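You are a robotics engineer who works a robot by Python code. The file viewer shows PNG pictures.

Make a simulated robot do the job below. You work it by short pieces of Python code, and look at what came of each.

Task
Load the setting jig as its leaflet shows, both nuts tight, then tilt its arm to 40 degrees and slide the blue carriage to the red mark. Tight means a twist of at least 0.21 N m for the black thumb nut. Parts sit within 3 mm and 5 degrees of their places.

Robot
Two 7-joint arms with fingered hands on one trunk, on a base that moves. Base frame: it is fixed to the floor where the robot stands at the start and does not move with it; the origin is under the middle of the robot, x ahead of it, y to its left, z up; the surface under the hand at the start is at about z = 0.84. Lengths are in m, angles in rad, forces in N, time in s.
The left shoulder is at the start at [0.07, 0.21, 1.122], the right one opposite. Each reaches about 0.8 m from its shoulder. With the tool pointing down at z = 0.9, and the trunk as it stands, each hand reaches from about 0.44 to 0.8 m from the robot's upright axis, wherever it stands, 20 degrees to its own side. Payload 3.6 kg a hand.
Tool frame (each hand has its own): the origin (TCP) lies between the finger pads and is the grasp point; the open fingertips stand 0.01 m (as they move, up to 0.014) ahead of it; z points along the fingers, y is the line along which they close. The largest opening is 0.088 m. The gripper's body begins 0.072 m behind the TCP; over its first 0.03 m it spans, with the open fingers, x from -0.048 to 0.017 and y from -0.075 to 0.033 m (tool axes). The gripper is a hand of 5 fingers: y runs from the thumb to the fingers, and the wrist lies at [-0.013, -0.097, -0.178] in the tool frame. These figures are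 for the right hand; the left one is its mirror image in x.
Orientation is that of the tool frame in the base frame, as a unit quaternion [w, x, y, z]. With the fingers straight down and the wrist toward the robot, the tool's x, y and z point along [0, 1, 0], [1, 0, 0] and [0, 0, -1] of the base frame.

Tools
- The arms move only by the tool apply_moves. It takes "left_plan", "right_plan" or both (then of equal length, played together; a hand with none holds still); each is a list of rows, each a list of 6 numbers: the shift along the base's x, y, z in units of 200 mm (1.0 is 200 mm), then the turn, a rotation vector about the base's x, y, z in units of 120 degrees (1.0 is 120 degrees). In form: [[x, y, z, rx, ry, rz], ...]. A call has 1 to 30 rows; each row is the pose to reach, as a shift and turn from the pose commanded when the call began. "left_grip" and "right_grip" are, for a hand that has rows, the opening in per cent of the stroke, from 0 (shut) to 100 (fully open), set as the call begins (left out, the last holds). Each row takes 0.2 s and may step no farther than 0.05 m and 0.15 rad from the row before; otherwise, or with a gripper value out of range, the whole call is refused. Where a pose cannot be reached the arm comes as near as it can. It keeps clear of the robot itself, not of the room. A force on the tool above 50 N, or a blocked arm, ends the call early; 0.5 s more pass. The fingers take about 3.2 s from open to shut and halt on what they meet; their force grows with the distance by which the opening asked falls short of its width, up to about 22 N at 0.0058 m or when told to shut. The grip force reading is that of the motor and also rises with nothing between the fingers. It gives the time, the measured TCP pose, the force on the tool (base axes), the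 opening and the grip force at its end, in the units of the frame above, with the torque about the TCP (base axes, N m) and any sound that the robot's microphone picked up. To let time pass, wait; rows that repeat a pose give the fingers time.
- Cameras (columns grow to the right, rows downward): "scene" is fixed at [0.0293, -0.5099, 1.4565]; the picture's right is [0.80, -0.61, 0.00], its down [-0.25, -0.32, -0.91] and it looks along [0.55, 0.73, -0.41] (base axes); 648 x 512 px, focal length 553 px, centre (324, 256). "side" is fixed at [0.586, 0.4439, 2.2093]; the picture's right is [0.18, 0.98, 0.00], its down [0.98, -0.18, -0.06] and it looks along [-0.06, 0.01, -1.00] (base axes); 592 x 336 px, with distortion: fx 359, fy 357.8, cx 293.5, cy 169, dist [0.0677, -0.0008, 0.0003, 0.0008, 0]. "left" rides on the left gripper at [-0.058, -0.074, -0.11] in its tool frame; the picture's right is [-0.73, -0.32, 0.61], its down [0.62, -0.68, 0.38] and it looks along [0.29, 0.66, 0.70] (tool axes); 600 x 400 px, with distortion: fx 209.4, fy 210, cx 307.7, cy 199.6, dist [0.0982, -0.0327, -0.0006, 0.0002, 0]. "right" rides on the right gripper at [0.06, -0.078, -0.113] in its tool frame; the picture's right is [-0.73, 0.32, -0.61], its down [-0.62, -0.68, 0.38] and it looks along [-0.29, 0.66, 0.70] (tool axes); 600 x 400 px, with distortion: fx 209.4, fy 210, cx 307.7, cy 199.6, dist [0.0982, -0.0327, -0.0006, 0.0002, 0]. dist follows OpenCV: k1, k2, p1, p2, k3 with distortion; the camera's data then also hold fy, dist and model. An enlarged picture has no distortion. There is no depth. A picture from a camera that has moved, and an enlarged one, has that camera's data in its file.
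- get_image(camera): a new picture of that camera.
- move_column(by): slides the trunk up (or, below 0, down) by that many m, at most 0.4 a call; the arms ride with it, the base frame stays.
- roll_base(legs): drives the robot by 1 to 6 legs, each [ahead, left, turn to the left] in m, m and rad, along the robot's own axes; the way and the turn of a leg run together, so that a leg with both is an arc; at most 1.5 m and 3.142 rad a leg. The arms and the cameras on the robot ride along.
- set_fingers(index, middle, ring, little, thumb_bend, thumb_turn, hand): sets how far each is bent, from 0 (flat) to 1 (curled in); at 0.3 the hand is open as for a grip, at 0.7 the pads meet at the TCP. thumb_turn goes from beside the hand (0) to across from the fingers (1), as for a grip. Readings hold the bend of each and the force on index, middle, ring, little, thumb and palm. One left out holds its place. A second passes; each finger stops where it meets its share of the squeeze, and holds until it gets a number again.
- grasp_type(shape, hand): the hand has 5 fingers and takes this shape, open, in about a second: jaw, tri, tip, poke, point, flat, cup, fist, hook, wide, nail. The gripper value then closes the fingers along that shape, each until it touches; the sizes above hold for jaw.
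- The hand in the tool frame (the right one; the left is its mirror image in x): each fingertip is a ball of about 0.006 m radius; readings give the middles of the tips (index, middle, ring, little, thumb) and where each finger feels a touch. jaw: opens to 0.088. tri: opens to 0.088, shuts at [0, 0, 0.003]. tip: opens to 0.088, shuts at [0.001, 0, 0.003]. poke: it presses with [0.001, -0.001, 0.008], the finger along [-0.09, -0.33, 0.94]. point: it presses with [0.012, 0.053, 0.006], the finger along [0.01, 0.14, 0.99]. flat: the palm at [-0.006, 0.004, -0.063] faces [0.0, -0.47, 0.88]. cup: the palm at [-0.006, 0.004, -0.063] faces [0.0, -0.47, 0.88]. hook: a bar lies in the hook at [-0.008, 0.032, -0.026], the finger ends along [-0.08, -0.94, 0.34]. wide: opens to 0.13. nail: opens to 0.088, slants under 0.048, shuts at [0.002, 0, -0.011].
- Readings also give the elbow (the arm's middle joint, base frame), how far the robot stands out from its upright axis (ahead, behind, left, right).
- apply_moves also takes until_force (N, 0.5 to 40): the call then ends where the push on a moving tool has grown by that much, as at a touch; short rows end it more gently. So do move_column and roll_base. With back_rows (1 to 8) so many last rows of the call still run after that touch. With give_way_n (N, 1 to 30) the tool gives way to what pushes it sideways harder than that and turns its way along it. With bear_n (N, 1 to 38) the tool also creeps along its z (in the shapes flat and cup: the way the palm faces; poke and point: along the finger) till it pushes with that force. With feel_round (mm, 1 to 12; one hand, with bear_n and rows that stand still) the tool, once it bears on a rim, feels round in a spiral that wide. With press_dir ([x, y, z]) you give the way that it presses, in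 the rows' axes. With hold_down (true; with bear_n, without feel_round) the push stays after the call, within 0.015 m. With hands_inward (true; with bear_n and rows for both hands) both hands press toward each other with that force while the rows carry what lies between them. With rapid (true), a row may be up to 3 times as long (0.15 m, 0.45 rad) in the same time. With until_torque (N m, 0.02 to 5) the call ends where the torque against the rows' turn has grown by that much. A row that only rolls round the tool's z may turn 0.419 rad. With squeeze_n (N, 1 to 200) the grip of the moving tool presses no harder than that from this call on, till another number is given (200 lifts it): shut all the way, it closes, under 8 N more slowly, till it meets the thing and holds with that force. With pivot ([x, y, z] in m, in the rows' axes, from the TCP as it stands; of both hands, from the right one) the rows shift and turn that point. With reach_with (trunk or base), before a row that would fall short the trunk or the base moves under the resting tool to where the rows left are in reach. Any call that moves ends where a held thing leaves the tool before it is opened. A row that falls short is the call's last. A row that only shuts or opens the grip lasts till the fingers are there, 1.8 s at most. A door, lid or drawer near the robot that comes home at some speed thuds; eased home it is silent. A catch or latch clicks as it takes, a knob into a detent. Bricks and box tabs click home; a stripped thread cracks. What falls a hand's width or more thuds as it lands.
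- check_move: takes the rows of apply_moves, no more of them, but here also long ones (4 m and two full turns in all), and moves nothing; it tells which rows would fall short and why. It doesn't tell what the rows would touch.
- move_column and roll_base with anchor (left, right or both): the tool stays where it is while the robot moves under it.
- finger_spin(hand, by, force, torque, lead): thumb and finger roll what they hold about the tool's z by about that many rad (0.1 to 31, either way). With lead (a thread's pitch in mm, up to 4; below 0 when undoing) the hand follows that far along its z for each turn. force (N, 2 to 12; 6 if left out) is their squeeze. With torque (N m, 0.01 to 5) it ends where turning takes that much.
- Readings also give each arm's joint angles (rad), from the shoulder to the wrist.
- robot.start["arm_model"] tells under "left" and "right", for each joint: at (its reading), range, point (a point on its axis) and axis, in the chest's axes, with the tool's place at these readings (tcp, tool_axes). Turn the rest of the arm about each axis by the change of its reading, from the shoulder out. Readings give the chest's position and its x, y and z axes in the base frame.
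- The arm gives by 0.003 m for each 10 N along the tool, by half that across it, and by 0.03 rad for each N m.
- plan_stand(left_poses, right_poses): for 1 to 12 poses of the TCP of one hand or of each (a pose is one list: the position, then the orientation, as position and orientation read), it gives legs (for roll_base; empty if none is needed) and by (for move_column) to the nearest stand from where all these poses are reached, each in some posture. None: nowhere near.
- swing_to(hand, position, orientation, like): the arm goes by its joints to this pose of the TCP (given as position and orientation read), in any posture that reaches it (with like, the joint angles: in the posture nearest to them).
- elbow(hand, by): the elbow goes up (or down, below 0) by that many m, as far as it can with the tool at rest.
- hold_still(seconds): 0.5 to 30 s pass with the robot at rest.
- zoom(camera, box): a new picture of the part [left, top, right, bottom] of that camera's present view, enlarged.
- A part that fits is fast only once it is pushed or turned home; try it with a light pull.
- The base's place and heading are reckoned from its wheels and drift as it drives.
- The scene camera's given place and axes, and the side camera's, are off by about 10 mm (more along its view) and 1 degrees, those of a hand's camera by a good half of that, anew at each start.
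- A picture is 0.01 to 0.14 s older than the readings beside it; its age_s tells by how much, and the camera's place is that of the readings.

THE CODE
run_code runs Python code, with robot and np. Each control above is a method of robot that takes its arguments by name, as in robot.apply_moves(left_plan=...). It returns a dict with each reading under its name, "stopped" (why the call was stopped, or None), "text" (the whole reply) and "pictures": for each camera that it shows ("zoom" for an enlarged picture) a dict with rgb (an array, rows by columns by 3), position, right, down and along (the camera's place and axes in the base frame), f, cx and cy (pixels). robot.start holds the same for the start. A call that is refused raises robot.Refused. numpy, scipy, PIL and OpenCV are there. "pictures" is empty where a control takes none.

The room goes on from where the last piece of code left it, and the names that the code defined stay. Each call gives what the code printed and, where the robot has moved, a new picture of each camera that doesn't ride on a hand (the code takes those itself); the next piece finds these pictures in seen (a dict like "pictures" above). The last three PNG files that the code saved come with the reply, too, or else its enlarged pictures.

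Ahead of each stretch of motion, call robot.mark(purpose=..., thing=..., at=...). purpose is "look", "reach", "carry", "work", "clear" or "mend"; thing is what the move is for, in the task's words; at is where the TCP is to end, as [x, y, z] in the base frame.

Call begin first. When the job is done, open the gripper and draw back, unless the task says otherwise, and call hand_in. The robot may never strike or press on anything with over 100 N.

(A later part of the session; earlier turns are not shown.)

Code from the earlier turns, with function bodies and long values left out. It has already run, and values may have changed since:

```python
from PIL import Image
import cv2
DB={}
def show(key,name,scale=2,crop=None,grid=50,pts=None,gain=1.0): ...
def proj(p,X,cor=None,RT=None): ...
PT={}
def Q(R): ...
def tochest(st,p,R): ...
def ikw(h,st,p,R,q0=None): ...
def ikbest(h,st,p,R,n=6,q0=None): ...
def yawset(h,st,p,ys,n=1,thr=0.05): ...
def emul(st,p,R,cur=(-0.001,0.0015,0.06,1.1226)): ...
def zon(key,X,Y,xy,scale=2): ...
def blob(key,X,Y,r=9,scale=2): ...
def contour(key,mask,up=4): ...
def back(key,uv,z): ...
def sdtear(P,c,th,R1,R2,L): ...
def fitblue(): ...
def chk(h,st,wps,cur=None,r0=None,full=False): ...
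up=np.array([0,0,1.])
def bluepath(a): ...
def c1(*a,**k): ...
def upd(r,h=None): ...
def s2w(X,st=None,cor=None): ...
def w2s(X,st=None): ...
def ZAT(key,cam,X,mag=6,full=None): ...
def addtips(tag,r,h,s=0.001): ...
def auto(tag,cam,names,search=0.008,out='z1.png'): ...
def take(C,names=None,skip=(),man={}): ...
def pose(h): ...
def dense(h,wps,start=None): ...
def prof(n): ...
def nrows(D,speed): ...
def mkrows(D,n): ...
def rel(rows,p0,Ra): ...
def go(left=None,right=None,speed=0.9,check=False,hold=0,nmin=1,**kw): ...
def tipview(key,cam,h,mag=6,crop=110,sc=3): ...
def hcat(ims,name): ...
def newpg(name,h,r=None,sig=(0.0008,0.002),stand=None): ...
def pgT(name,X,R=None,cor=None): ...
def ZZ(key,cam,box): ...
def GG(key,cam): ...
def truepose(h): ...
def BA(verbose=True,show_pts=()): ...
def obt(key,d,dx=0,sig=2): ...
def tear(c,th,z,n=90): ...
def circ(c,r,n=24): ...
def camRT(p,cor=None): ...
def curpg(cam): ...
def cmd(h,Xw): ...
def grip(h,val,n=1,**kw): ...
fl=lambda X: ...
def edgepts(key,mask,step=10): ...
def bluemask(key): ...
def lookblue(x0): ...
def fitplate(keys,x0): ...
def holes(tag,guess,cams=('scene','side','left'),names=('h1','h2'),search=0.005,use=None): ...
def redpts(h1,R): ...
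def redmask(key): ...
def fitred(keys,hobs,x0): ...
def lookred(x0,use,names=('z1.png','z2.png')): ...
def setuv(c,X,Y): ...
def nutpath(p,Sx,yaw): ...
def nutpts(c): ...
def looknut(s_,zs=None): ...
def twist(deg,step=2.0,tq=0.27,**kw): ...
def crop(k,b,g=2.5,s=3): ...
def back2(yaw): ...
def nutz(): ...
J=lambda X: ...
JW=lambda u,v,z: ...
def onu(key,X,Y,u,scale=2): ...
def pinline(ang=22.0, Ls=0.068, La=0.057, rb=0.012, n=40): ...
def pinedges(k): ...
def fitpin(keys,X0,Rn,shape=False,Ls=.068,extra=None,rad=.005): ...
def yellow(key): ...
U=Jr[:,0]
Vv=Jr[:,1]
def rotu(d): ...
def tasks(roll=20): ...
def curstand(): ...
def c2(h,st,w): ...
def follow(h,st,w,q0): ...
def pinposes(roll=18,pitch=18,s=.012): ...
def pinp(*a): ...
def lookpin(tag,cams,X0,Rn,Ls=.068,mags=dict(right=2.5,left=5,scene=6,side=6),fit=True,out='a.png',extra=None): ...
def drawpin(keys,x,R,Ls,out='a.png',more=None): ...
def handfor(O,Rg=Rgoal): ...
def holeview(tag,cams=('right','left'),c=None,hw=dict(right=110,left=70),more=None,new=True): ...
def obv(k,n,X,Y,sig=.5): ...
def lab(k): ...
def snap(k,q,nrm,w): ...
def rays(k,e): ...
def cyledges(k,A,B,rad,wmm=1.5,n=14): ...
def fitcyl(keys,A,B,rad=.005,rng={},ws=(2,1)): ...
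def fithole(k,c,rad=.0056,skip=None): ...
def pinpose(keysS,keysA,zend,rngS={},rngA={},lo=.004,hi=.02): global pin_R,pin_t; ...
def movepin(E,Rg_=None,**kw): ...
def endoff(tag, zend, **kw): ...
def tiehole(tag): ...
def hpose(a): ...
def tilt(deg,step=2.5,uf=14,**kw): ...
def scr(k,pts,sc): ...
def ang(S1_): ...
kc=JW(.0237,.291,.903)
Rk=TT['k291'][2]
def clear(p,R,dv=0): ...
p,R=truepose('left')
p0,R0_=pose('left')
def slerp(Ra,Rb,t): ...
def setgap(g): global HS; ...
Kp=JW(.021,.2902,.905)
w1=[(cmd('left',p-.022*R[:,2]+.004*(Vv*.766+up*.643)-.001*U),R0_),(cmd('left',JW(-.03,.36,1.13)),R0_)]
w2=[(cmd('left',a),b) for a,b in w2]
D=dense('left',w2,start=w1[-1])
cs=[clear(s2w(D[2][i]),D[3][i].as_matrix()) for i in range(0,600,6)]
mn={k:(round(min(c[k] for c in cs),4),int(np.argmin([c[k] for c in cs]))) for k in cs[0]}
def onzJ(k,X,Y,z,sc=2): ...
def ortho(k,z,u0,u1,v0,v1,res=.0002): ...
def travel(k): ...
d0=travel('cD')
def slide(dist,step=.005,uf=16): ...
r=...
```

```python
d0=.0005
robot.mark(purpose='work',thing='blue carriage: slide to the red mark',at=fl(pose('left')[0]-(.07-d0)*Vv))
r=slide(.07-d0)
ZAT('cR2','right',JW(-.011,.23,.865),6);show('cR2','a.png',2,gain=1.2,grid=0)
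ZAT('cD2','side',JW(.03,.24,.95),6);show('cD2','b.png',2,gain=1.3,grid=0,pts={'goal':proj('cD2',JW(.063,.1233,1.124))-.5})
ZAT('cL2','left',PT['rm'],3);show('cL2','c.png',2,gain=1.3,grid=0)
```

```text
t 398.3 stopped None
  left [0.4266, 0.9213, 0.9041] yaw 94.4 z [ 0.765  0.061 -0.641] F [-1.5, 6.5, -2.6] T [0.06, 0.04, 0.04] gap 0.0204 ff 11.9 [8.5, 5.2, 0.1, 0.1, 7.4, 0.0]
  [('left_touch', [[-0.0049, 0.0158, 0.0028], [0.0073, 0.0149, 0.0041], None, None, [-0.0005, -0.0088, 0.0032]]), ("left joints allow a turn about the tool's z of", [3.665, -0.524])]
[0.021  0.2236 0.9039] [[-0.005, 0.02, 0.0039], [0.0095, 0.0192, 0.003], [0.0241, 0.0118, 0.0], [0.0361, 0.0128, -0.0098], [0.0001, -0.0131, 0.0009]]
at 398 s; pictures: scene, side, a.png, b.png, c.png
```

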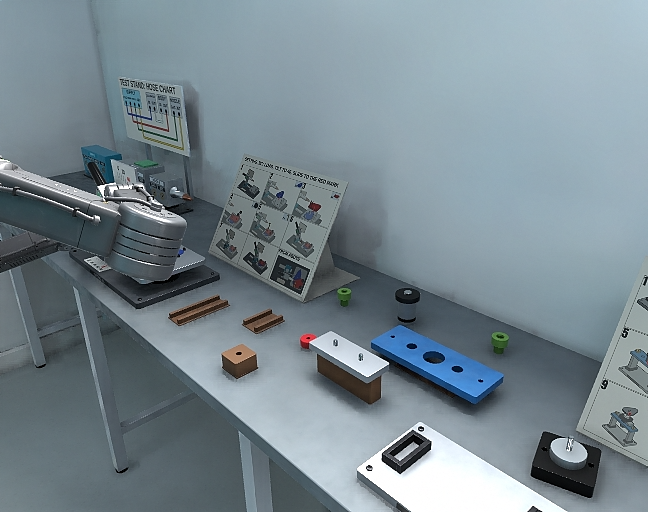

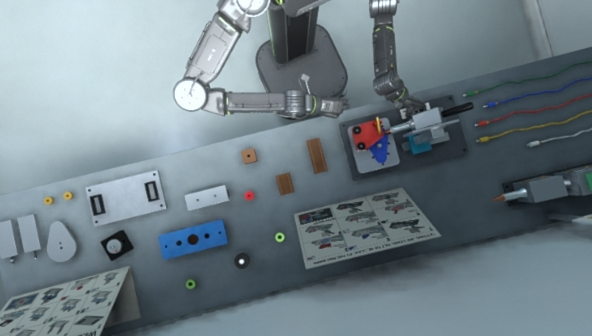

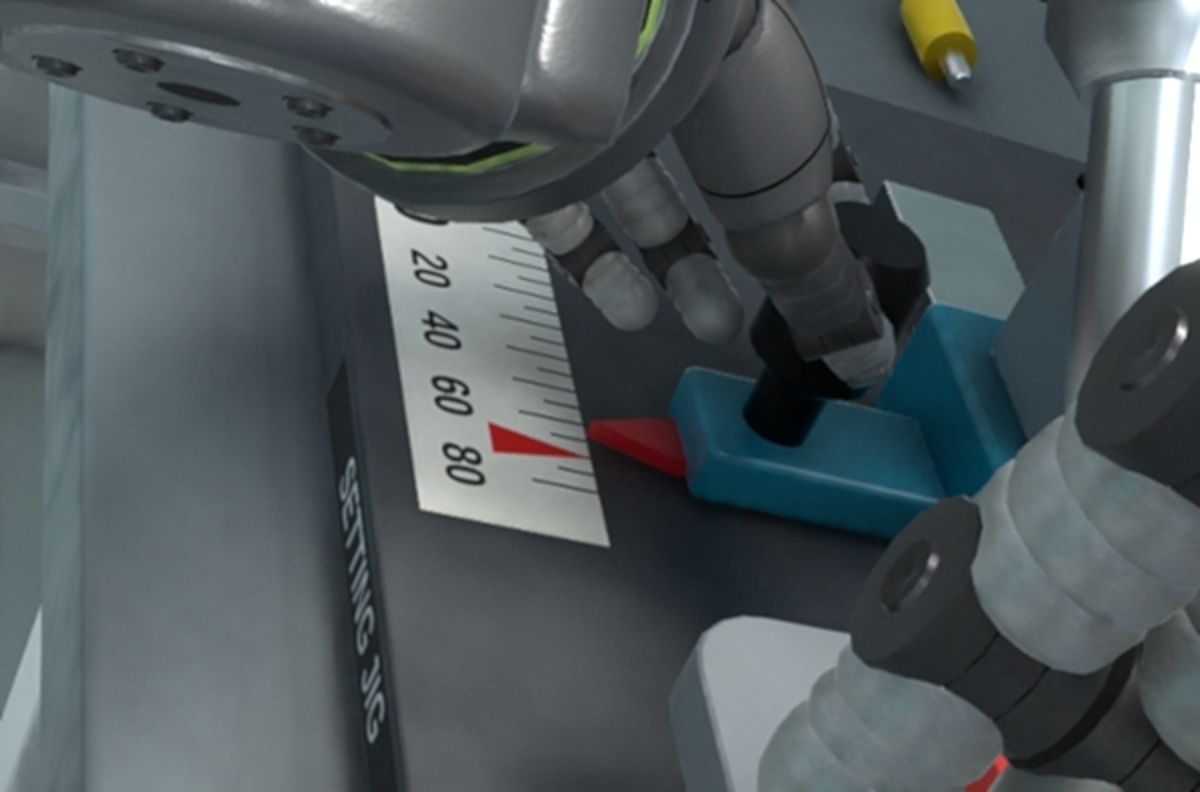

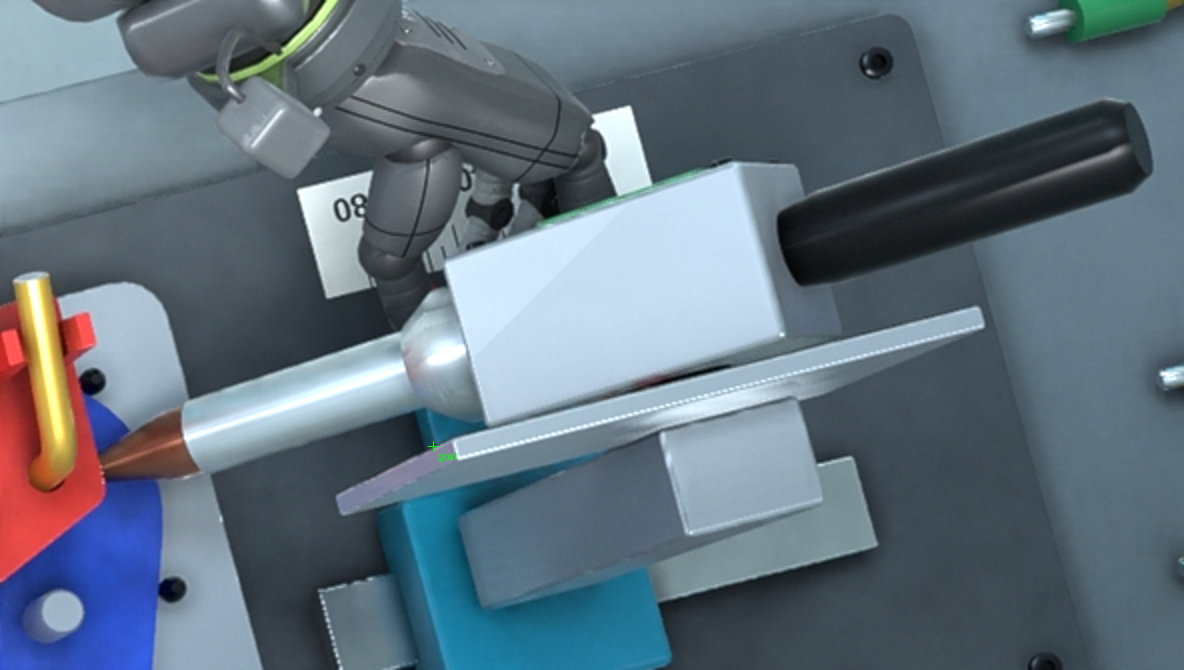

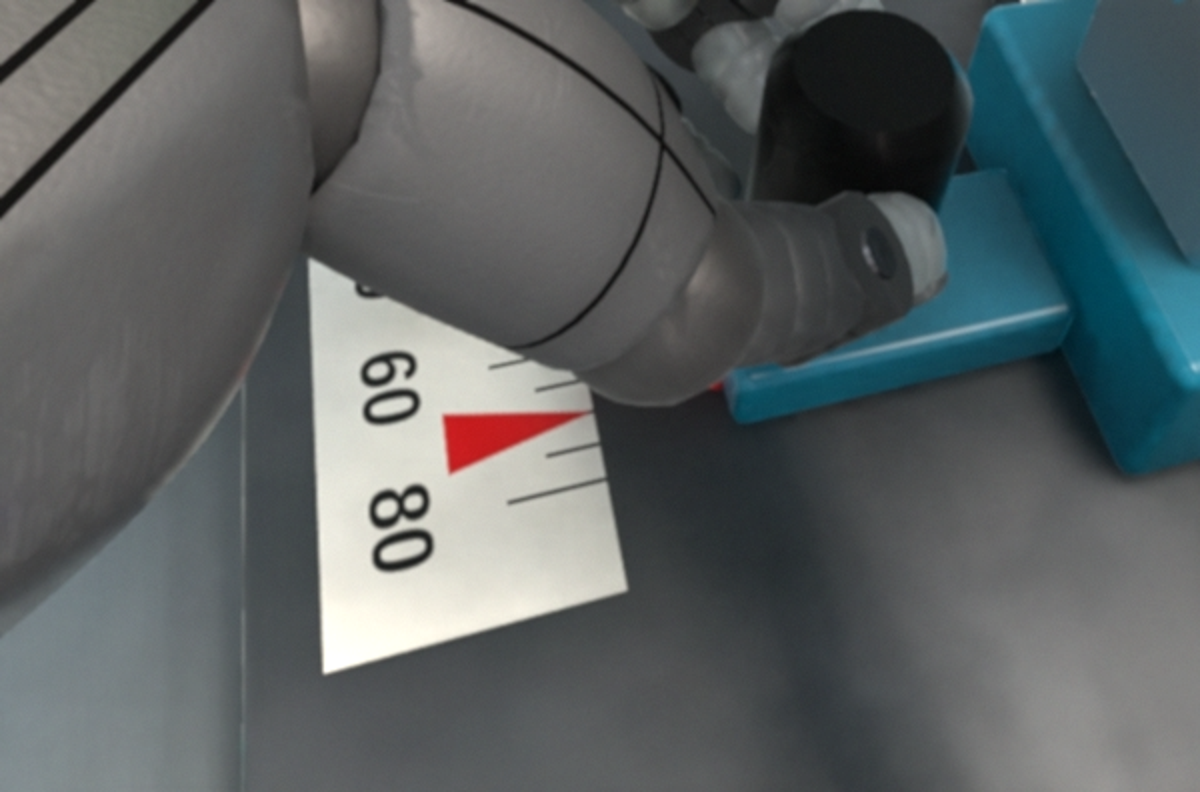

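```python
rem=onzJ('cD2',450,441,1.124)[1]-.1233;print(rem)
r=slide(min(rem,.005),uf=10)
ZAT('cR3','right',JW(-.011,.23,.865),6);show('cR3','a.png',5,crop=(200,160,400,290),gain=1.2,grid=0)
ZAT('cD3','side',JW(.03,.24,.95),6);show('cD3','b.png',2,gain=1.3,grid=0,pts={'goal':proj('cD3',JW(.063,.1233,1.124))-.5})
```

```text
0.004509719032054979
t 399.4 stopped None
  left [0.4263, 0.917, 0.9024] yaw 94.4 z [ 0.765  0.061 -0.641] F [-1.4, 6.0, -1.7] T [-0.01, 0.05, 0.05] gap 0.0204 ff 11.4 [8.5, 5.1, 0.0, 0.0, 7.7, 0.0]
  [('left_touch', [[-0.0046, 0.0164, 0.0029], [0.0082, 0.0144, 0.004], None, None, [-0.0011, -0.0086, 0.0026]]), ("left joints allow a turn about the tool's z of", [3.665, -0.524])]
[0.0203 0.2193 0.9022] [[-0.005, 0.02, 0.0039], [0.0095, 0.0192, 0.003], [0.0241, 0.0118, 0.0], [0.0361, 0.0128, -0.0098], [0.0001, -0.0131, 0.0009]]
at 399 s; pictures: scene, side, a.png, b.png
```

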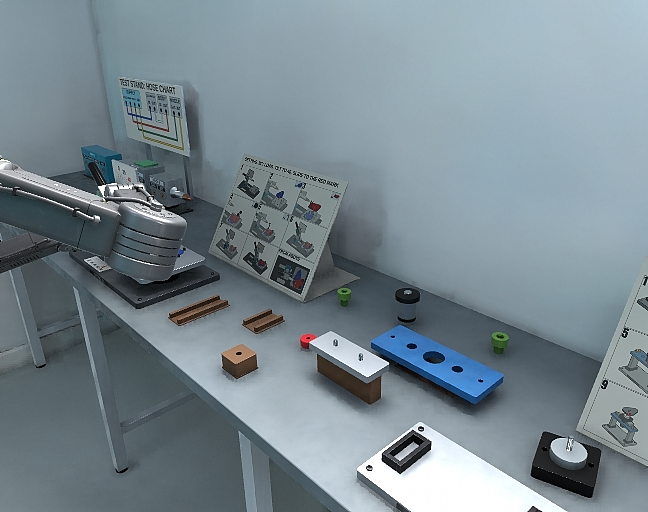

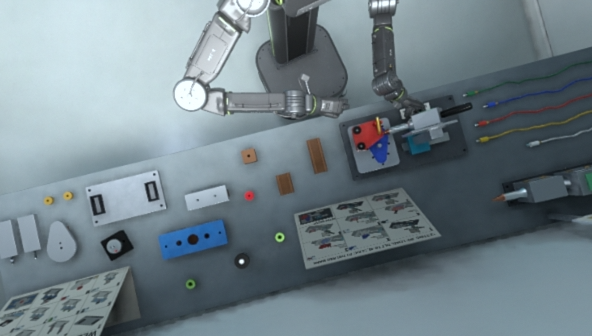

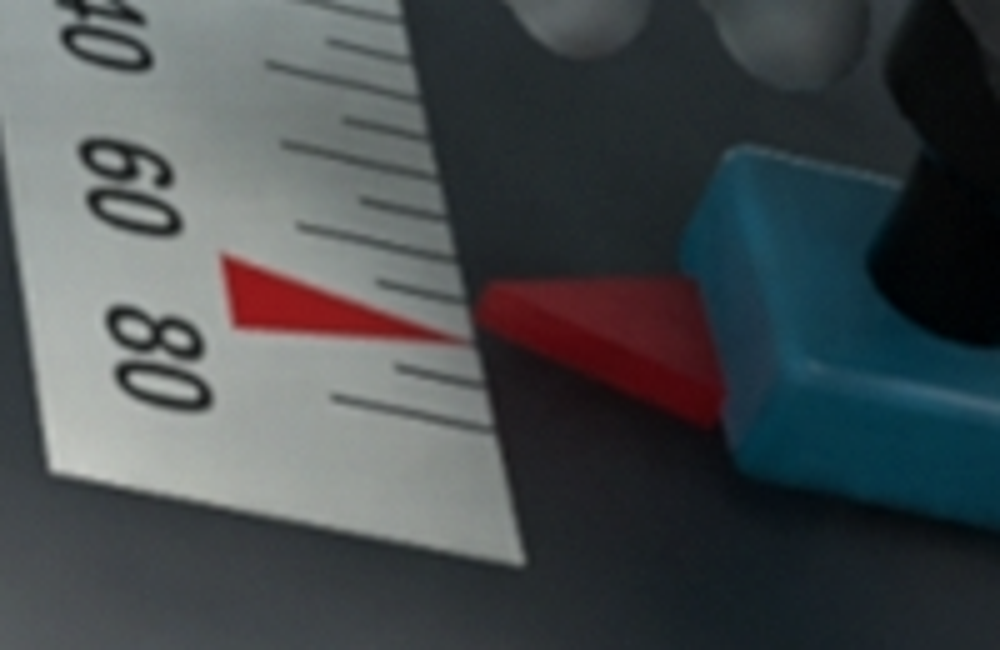

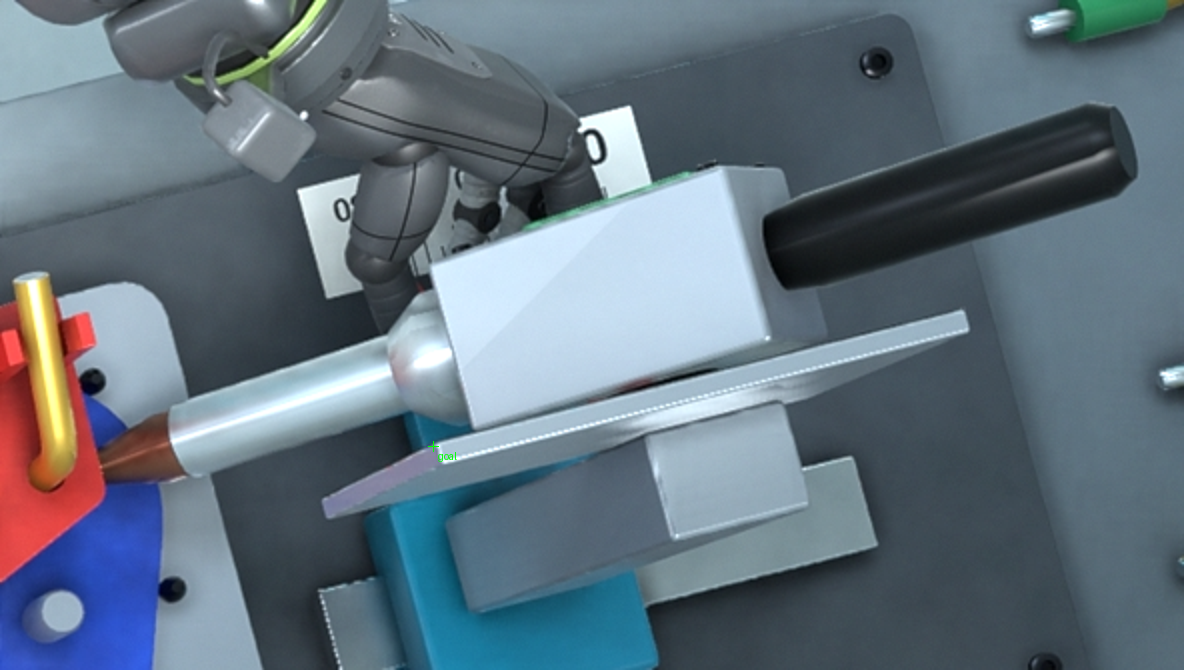

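```python
p0,R0_=pose('left')
wb=[(p0-.035*U+.02*up+.003*Vv,None),(p0-.13*U+.085*up+.05*Vv,None)]
if go(left=wb,check=True):
    robot.mark(purpose='clear',thing='black knob of the blue carriage',at=fl(wb[-1][0]))
    r=grip('left',38,1);print(r['left_fingertips'])
    if max(r['left_finger forces'])<1: r=go(left=wb,speed=.5,left_grip=55)
ZAT('cR4','right',JW(-.011,.23,.865),6);show('cR4','a.png',3.5,crop=(200,160,400,290),gain=1.2,grid=0);i1=Image.open('a.png').copy()
ZAT('sR4','right',JW(.05,.2,1.05),4);show('sR4','a.png',1.4,gain=1.3,grid=0);hcat([Image.open('a.png').copy(),i1],'a.png')
ZZ('jg2','side',[335,95,495,185]);show('jg2','b.png',2,grid=0,gain=1.2)
GG('lf','left');show('lf','c.png',2,gain=1.3)
```

```text
5 rows: every row is in reach
t 401.8 stopped None
  left [0.4266, 0.9163, 0.9051] yaw 94.4 z [ 0.765  0.061 -0.641] F [-0.4, 0.1, 0.3] T [0.0, 0.01, -0.02] gap 0.0482 ff 0.0 [0.1, 0.0, 0.1, 0.1, 0.1, 0.0]
  [('left_mean force', [-0.57, 0.98, -0.29]), ('right_mean force', [-0.07, -0.06, 0.09]), ("left joints allow a turn about the tool's z of", [3.665, -0.524])]
[[-0.0061, 0.0312, 0.0031], [0.0091, 0.0305, 0.0028], [0.0241, 0.0308, 0.0011], [0.0355, 0.032, -0.0111], [-0.0003, -0.0314, 0.0018]]
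t 403.8 stopped None
  left [0.2927, 0.9546, 0.988] yaw 94.3 z [ 0.763  0.06  -0.643] F [-0.5, -0.1, -0.2] T [0.0, 0.0, 0.01] gap 0.0699 ff 0.0 [0.0, 0.0, 0.0, 0.0, 0.0, 0.1]
  [("left joints allow a turn about the tool's z of", [2.618, -0.175])]
at 404 s; pictures: scene, side, a.png, b.png, c.png
```

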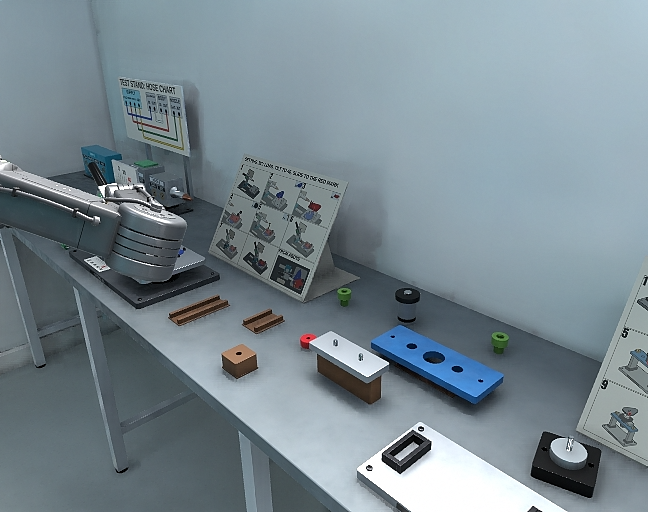

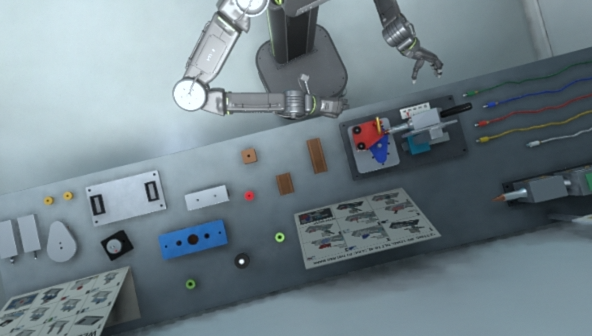

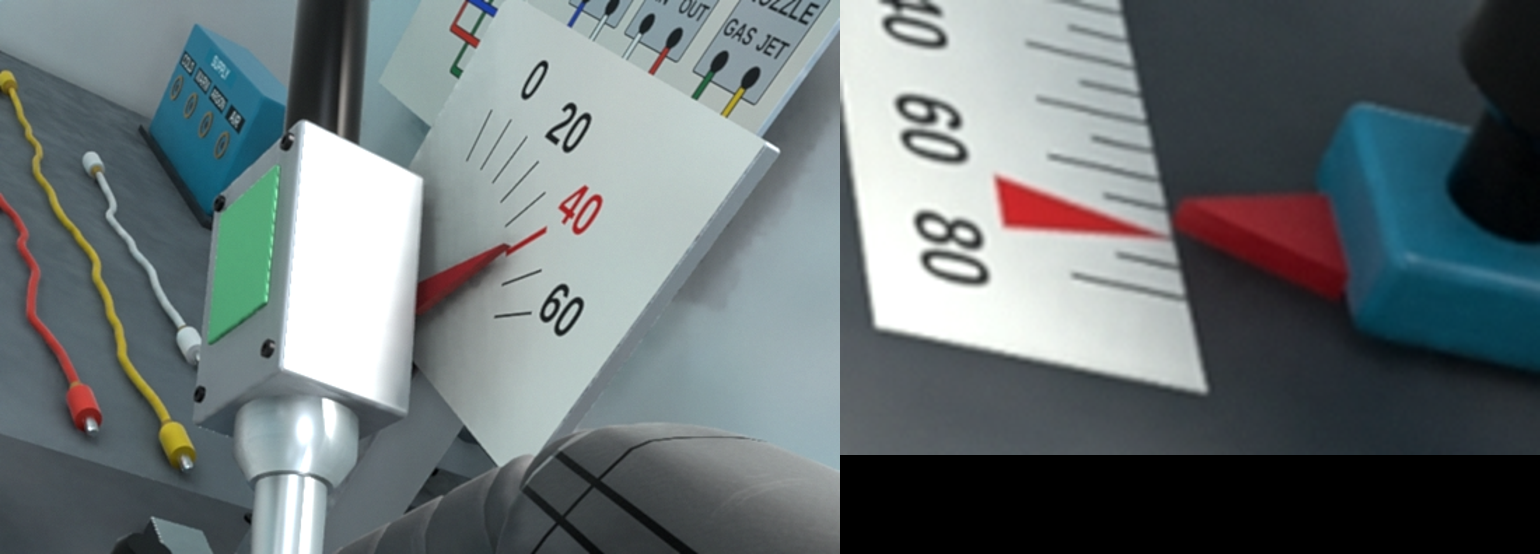

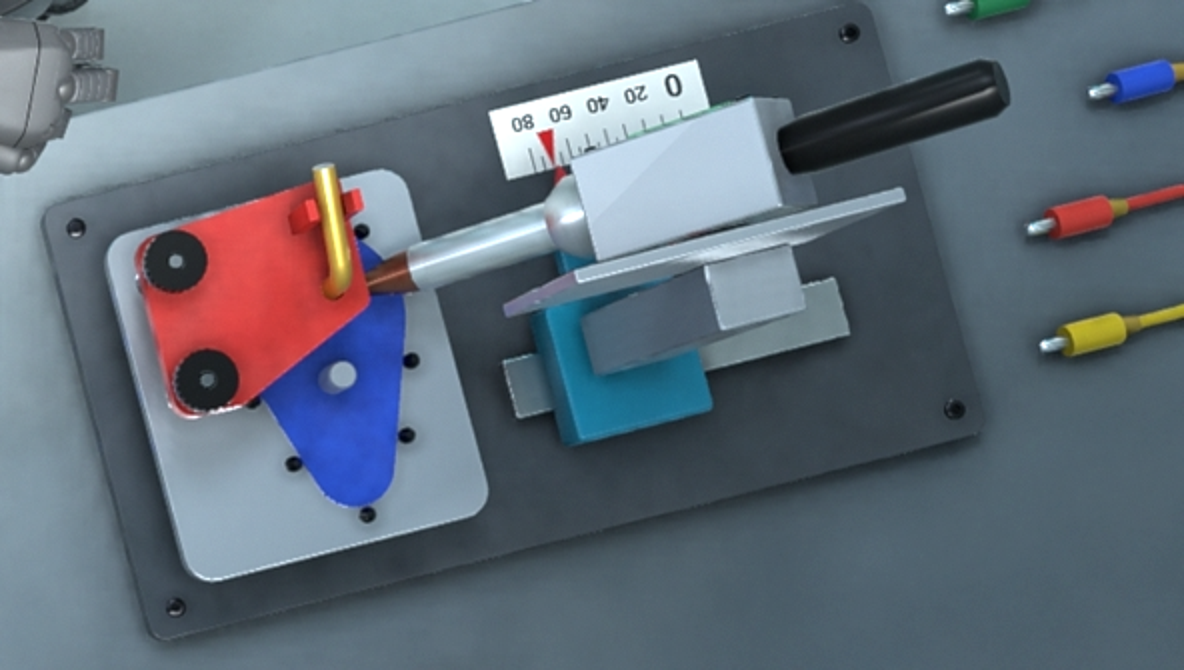

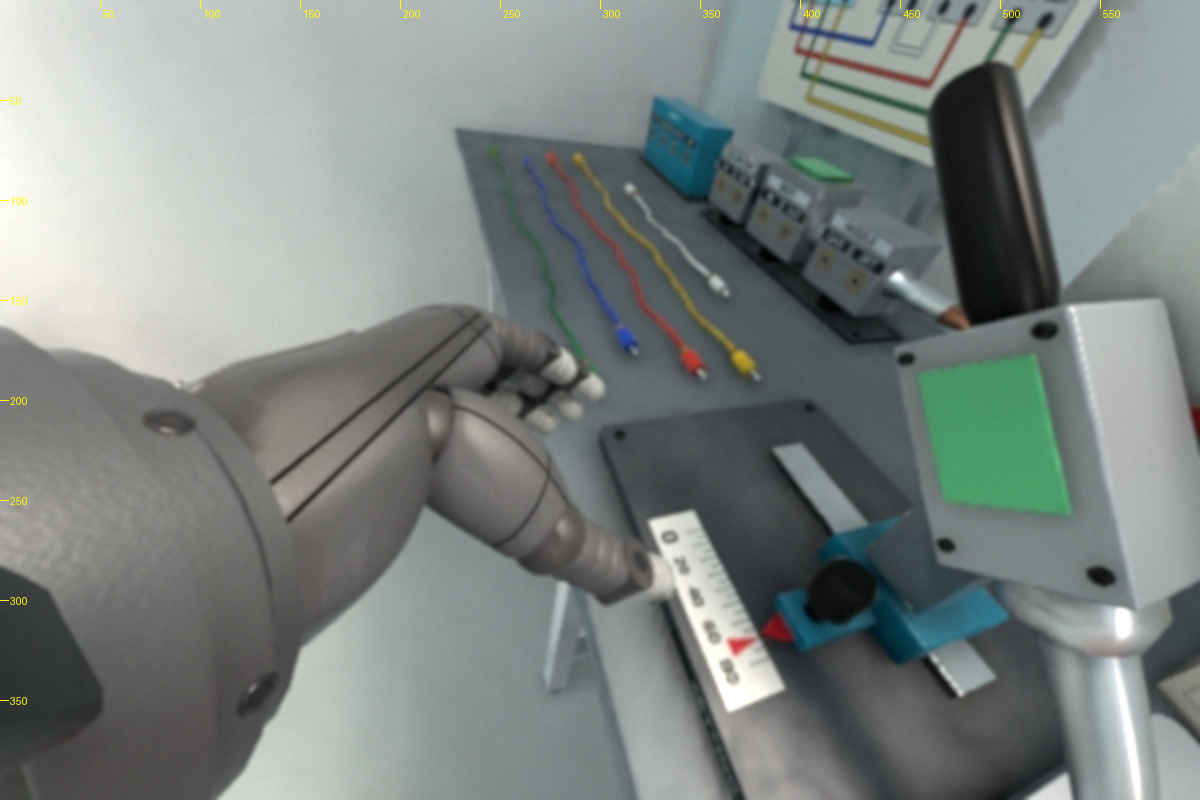

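```python
ang(scr('sR4',[(286,142),(219,203),(267,348),(199,394)],1.4))
ZAT('cL5','left',PT['rm']+.004*U,6);show('cL5','a.png',2,gain=1.2,grid=0);print(J(camRT(DB['cL5'])[1]))
ZAT('cD5','side',PT['rm'],6);show('cD5','b.png',8,crop=(246,128,346,208),gain=1.1,grid=0)
print([k for k in DB if DB[k]['cam']=='side' and DB[k].get('dist') is not None][:5])
a0=np.asarray(robot.start['pictures']['side']['rgb']);a1=np.asarray(GG('fin','side')['rgb'])
Image.fromarray(np.vstack([a0,a1])).resize((1184,1344),Image.BICUBIC).save('c.png')
```

```text
angle 40.13 centre [0.2917 1.0247] [0.2217 1.0236]
[-0.1594  0.1764  1.1153]
['_f', 'gside_full', 'D11_full']
at 404 s; pictures: a.png, b.png, c.png
```

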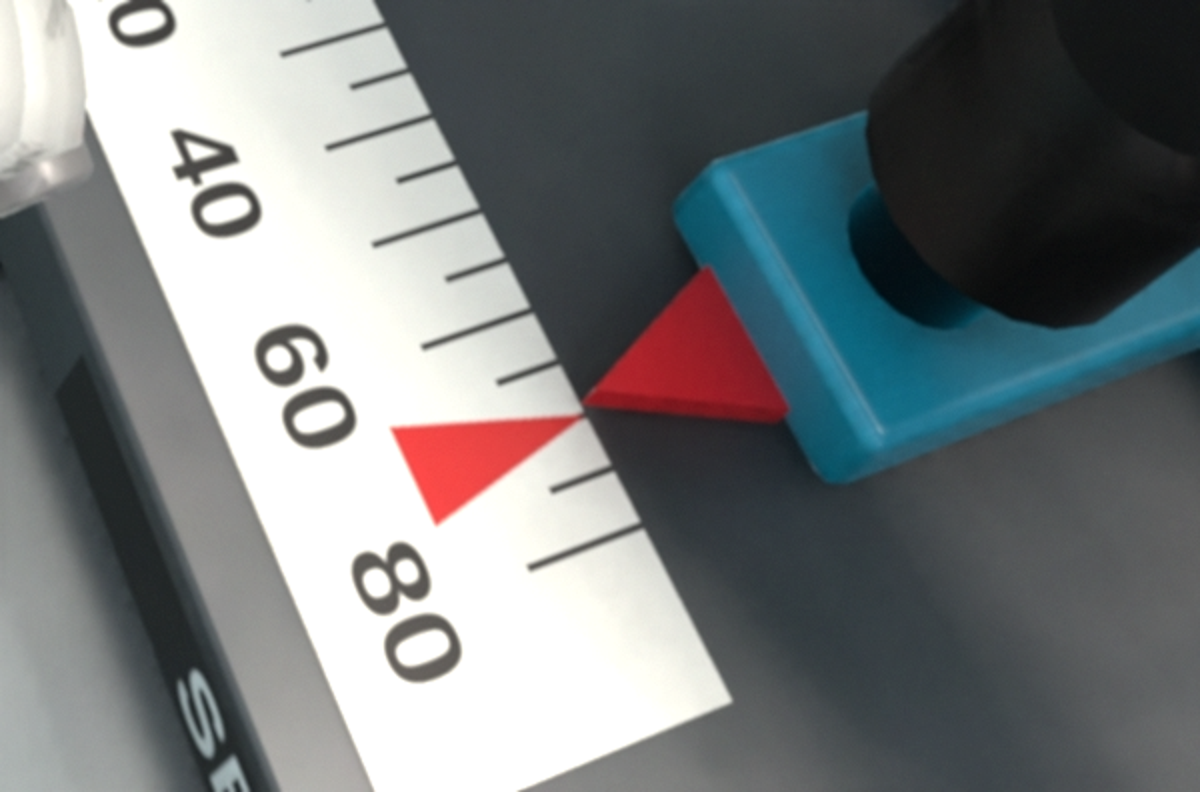

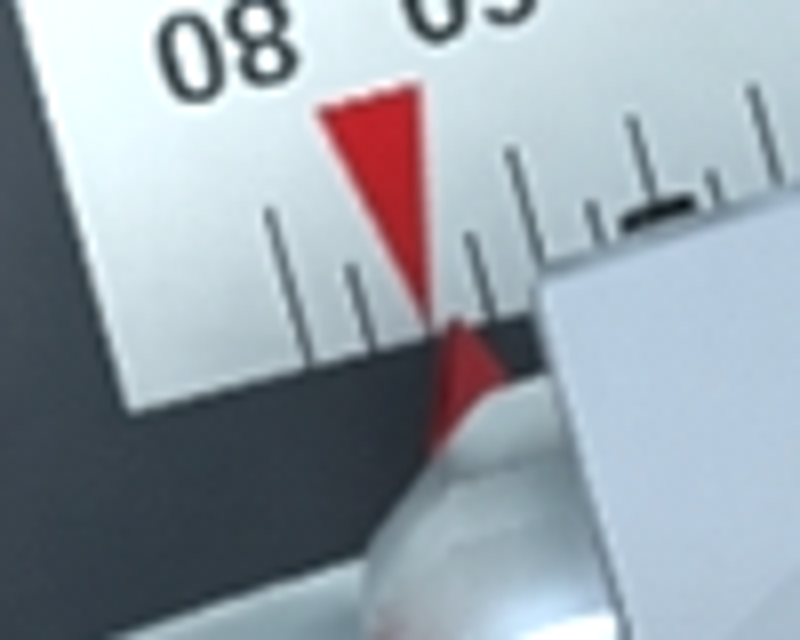

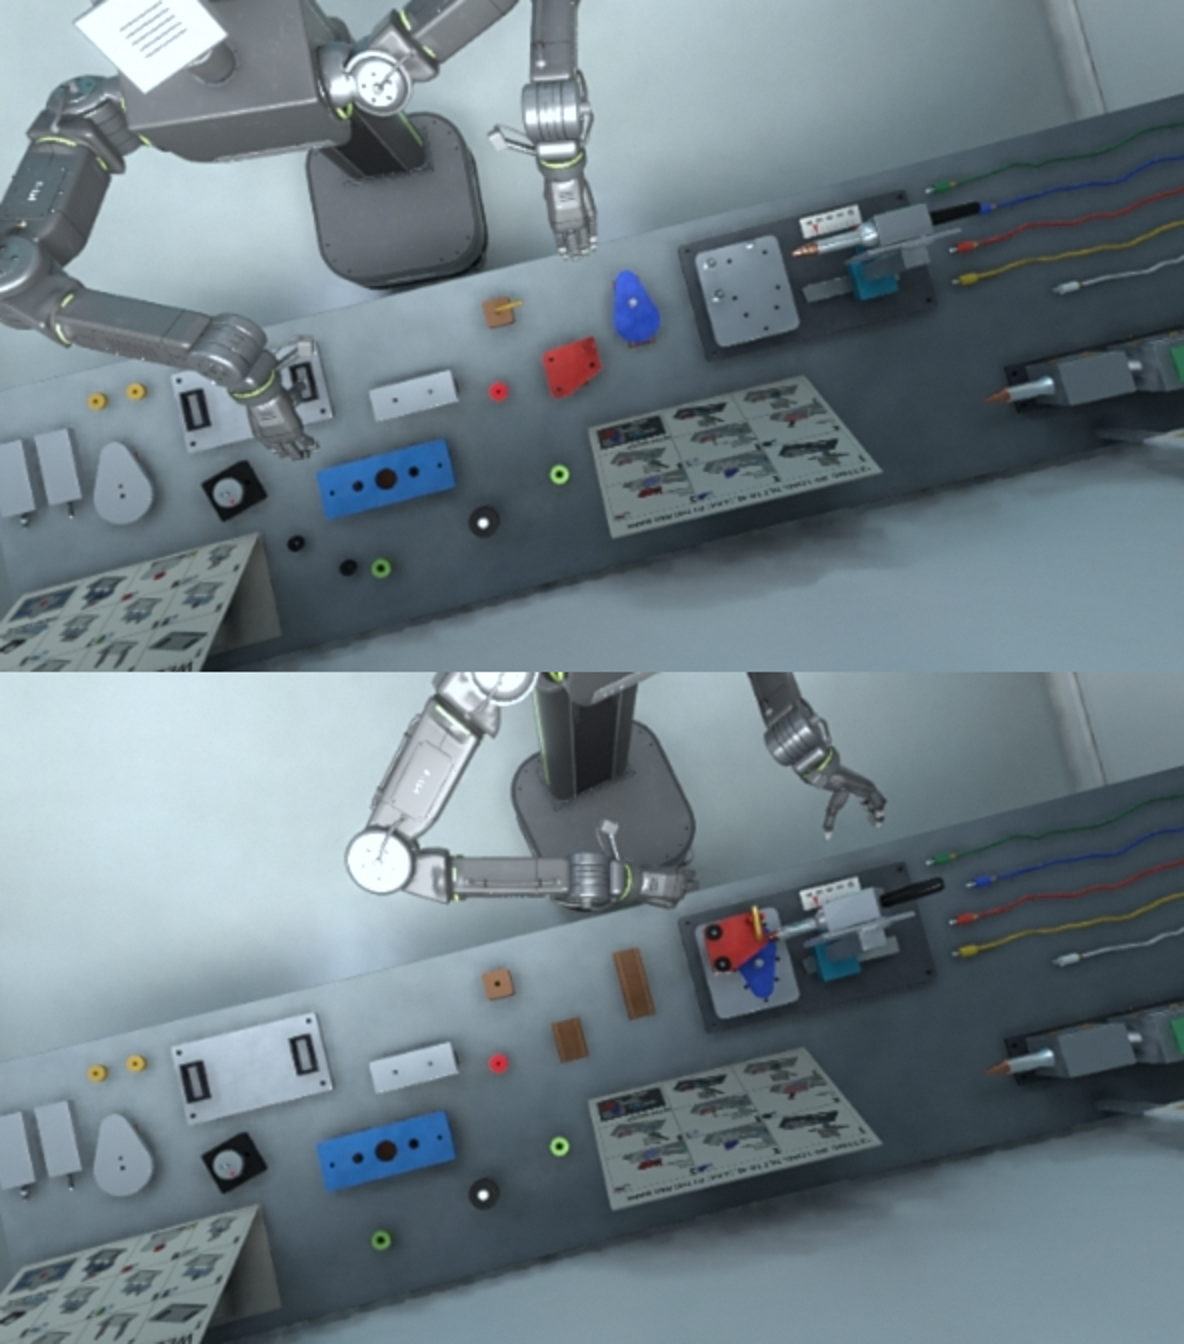

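Request:
hand_in()

```text
Handed in.
```

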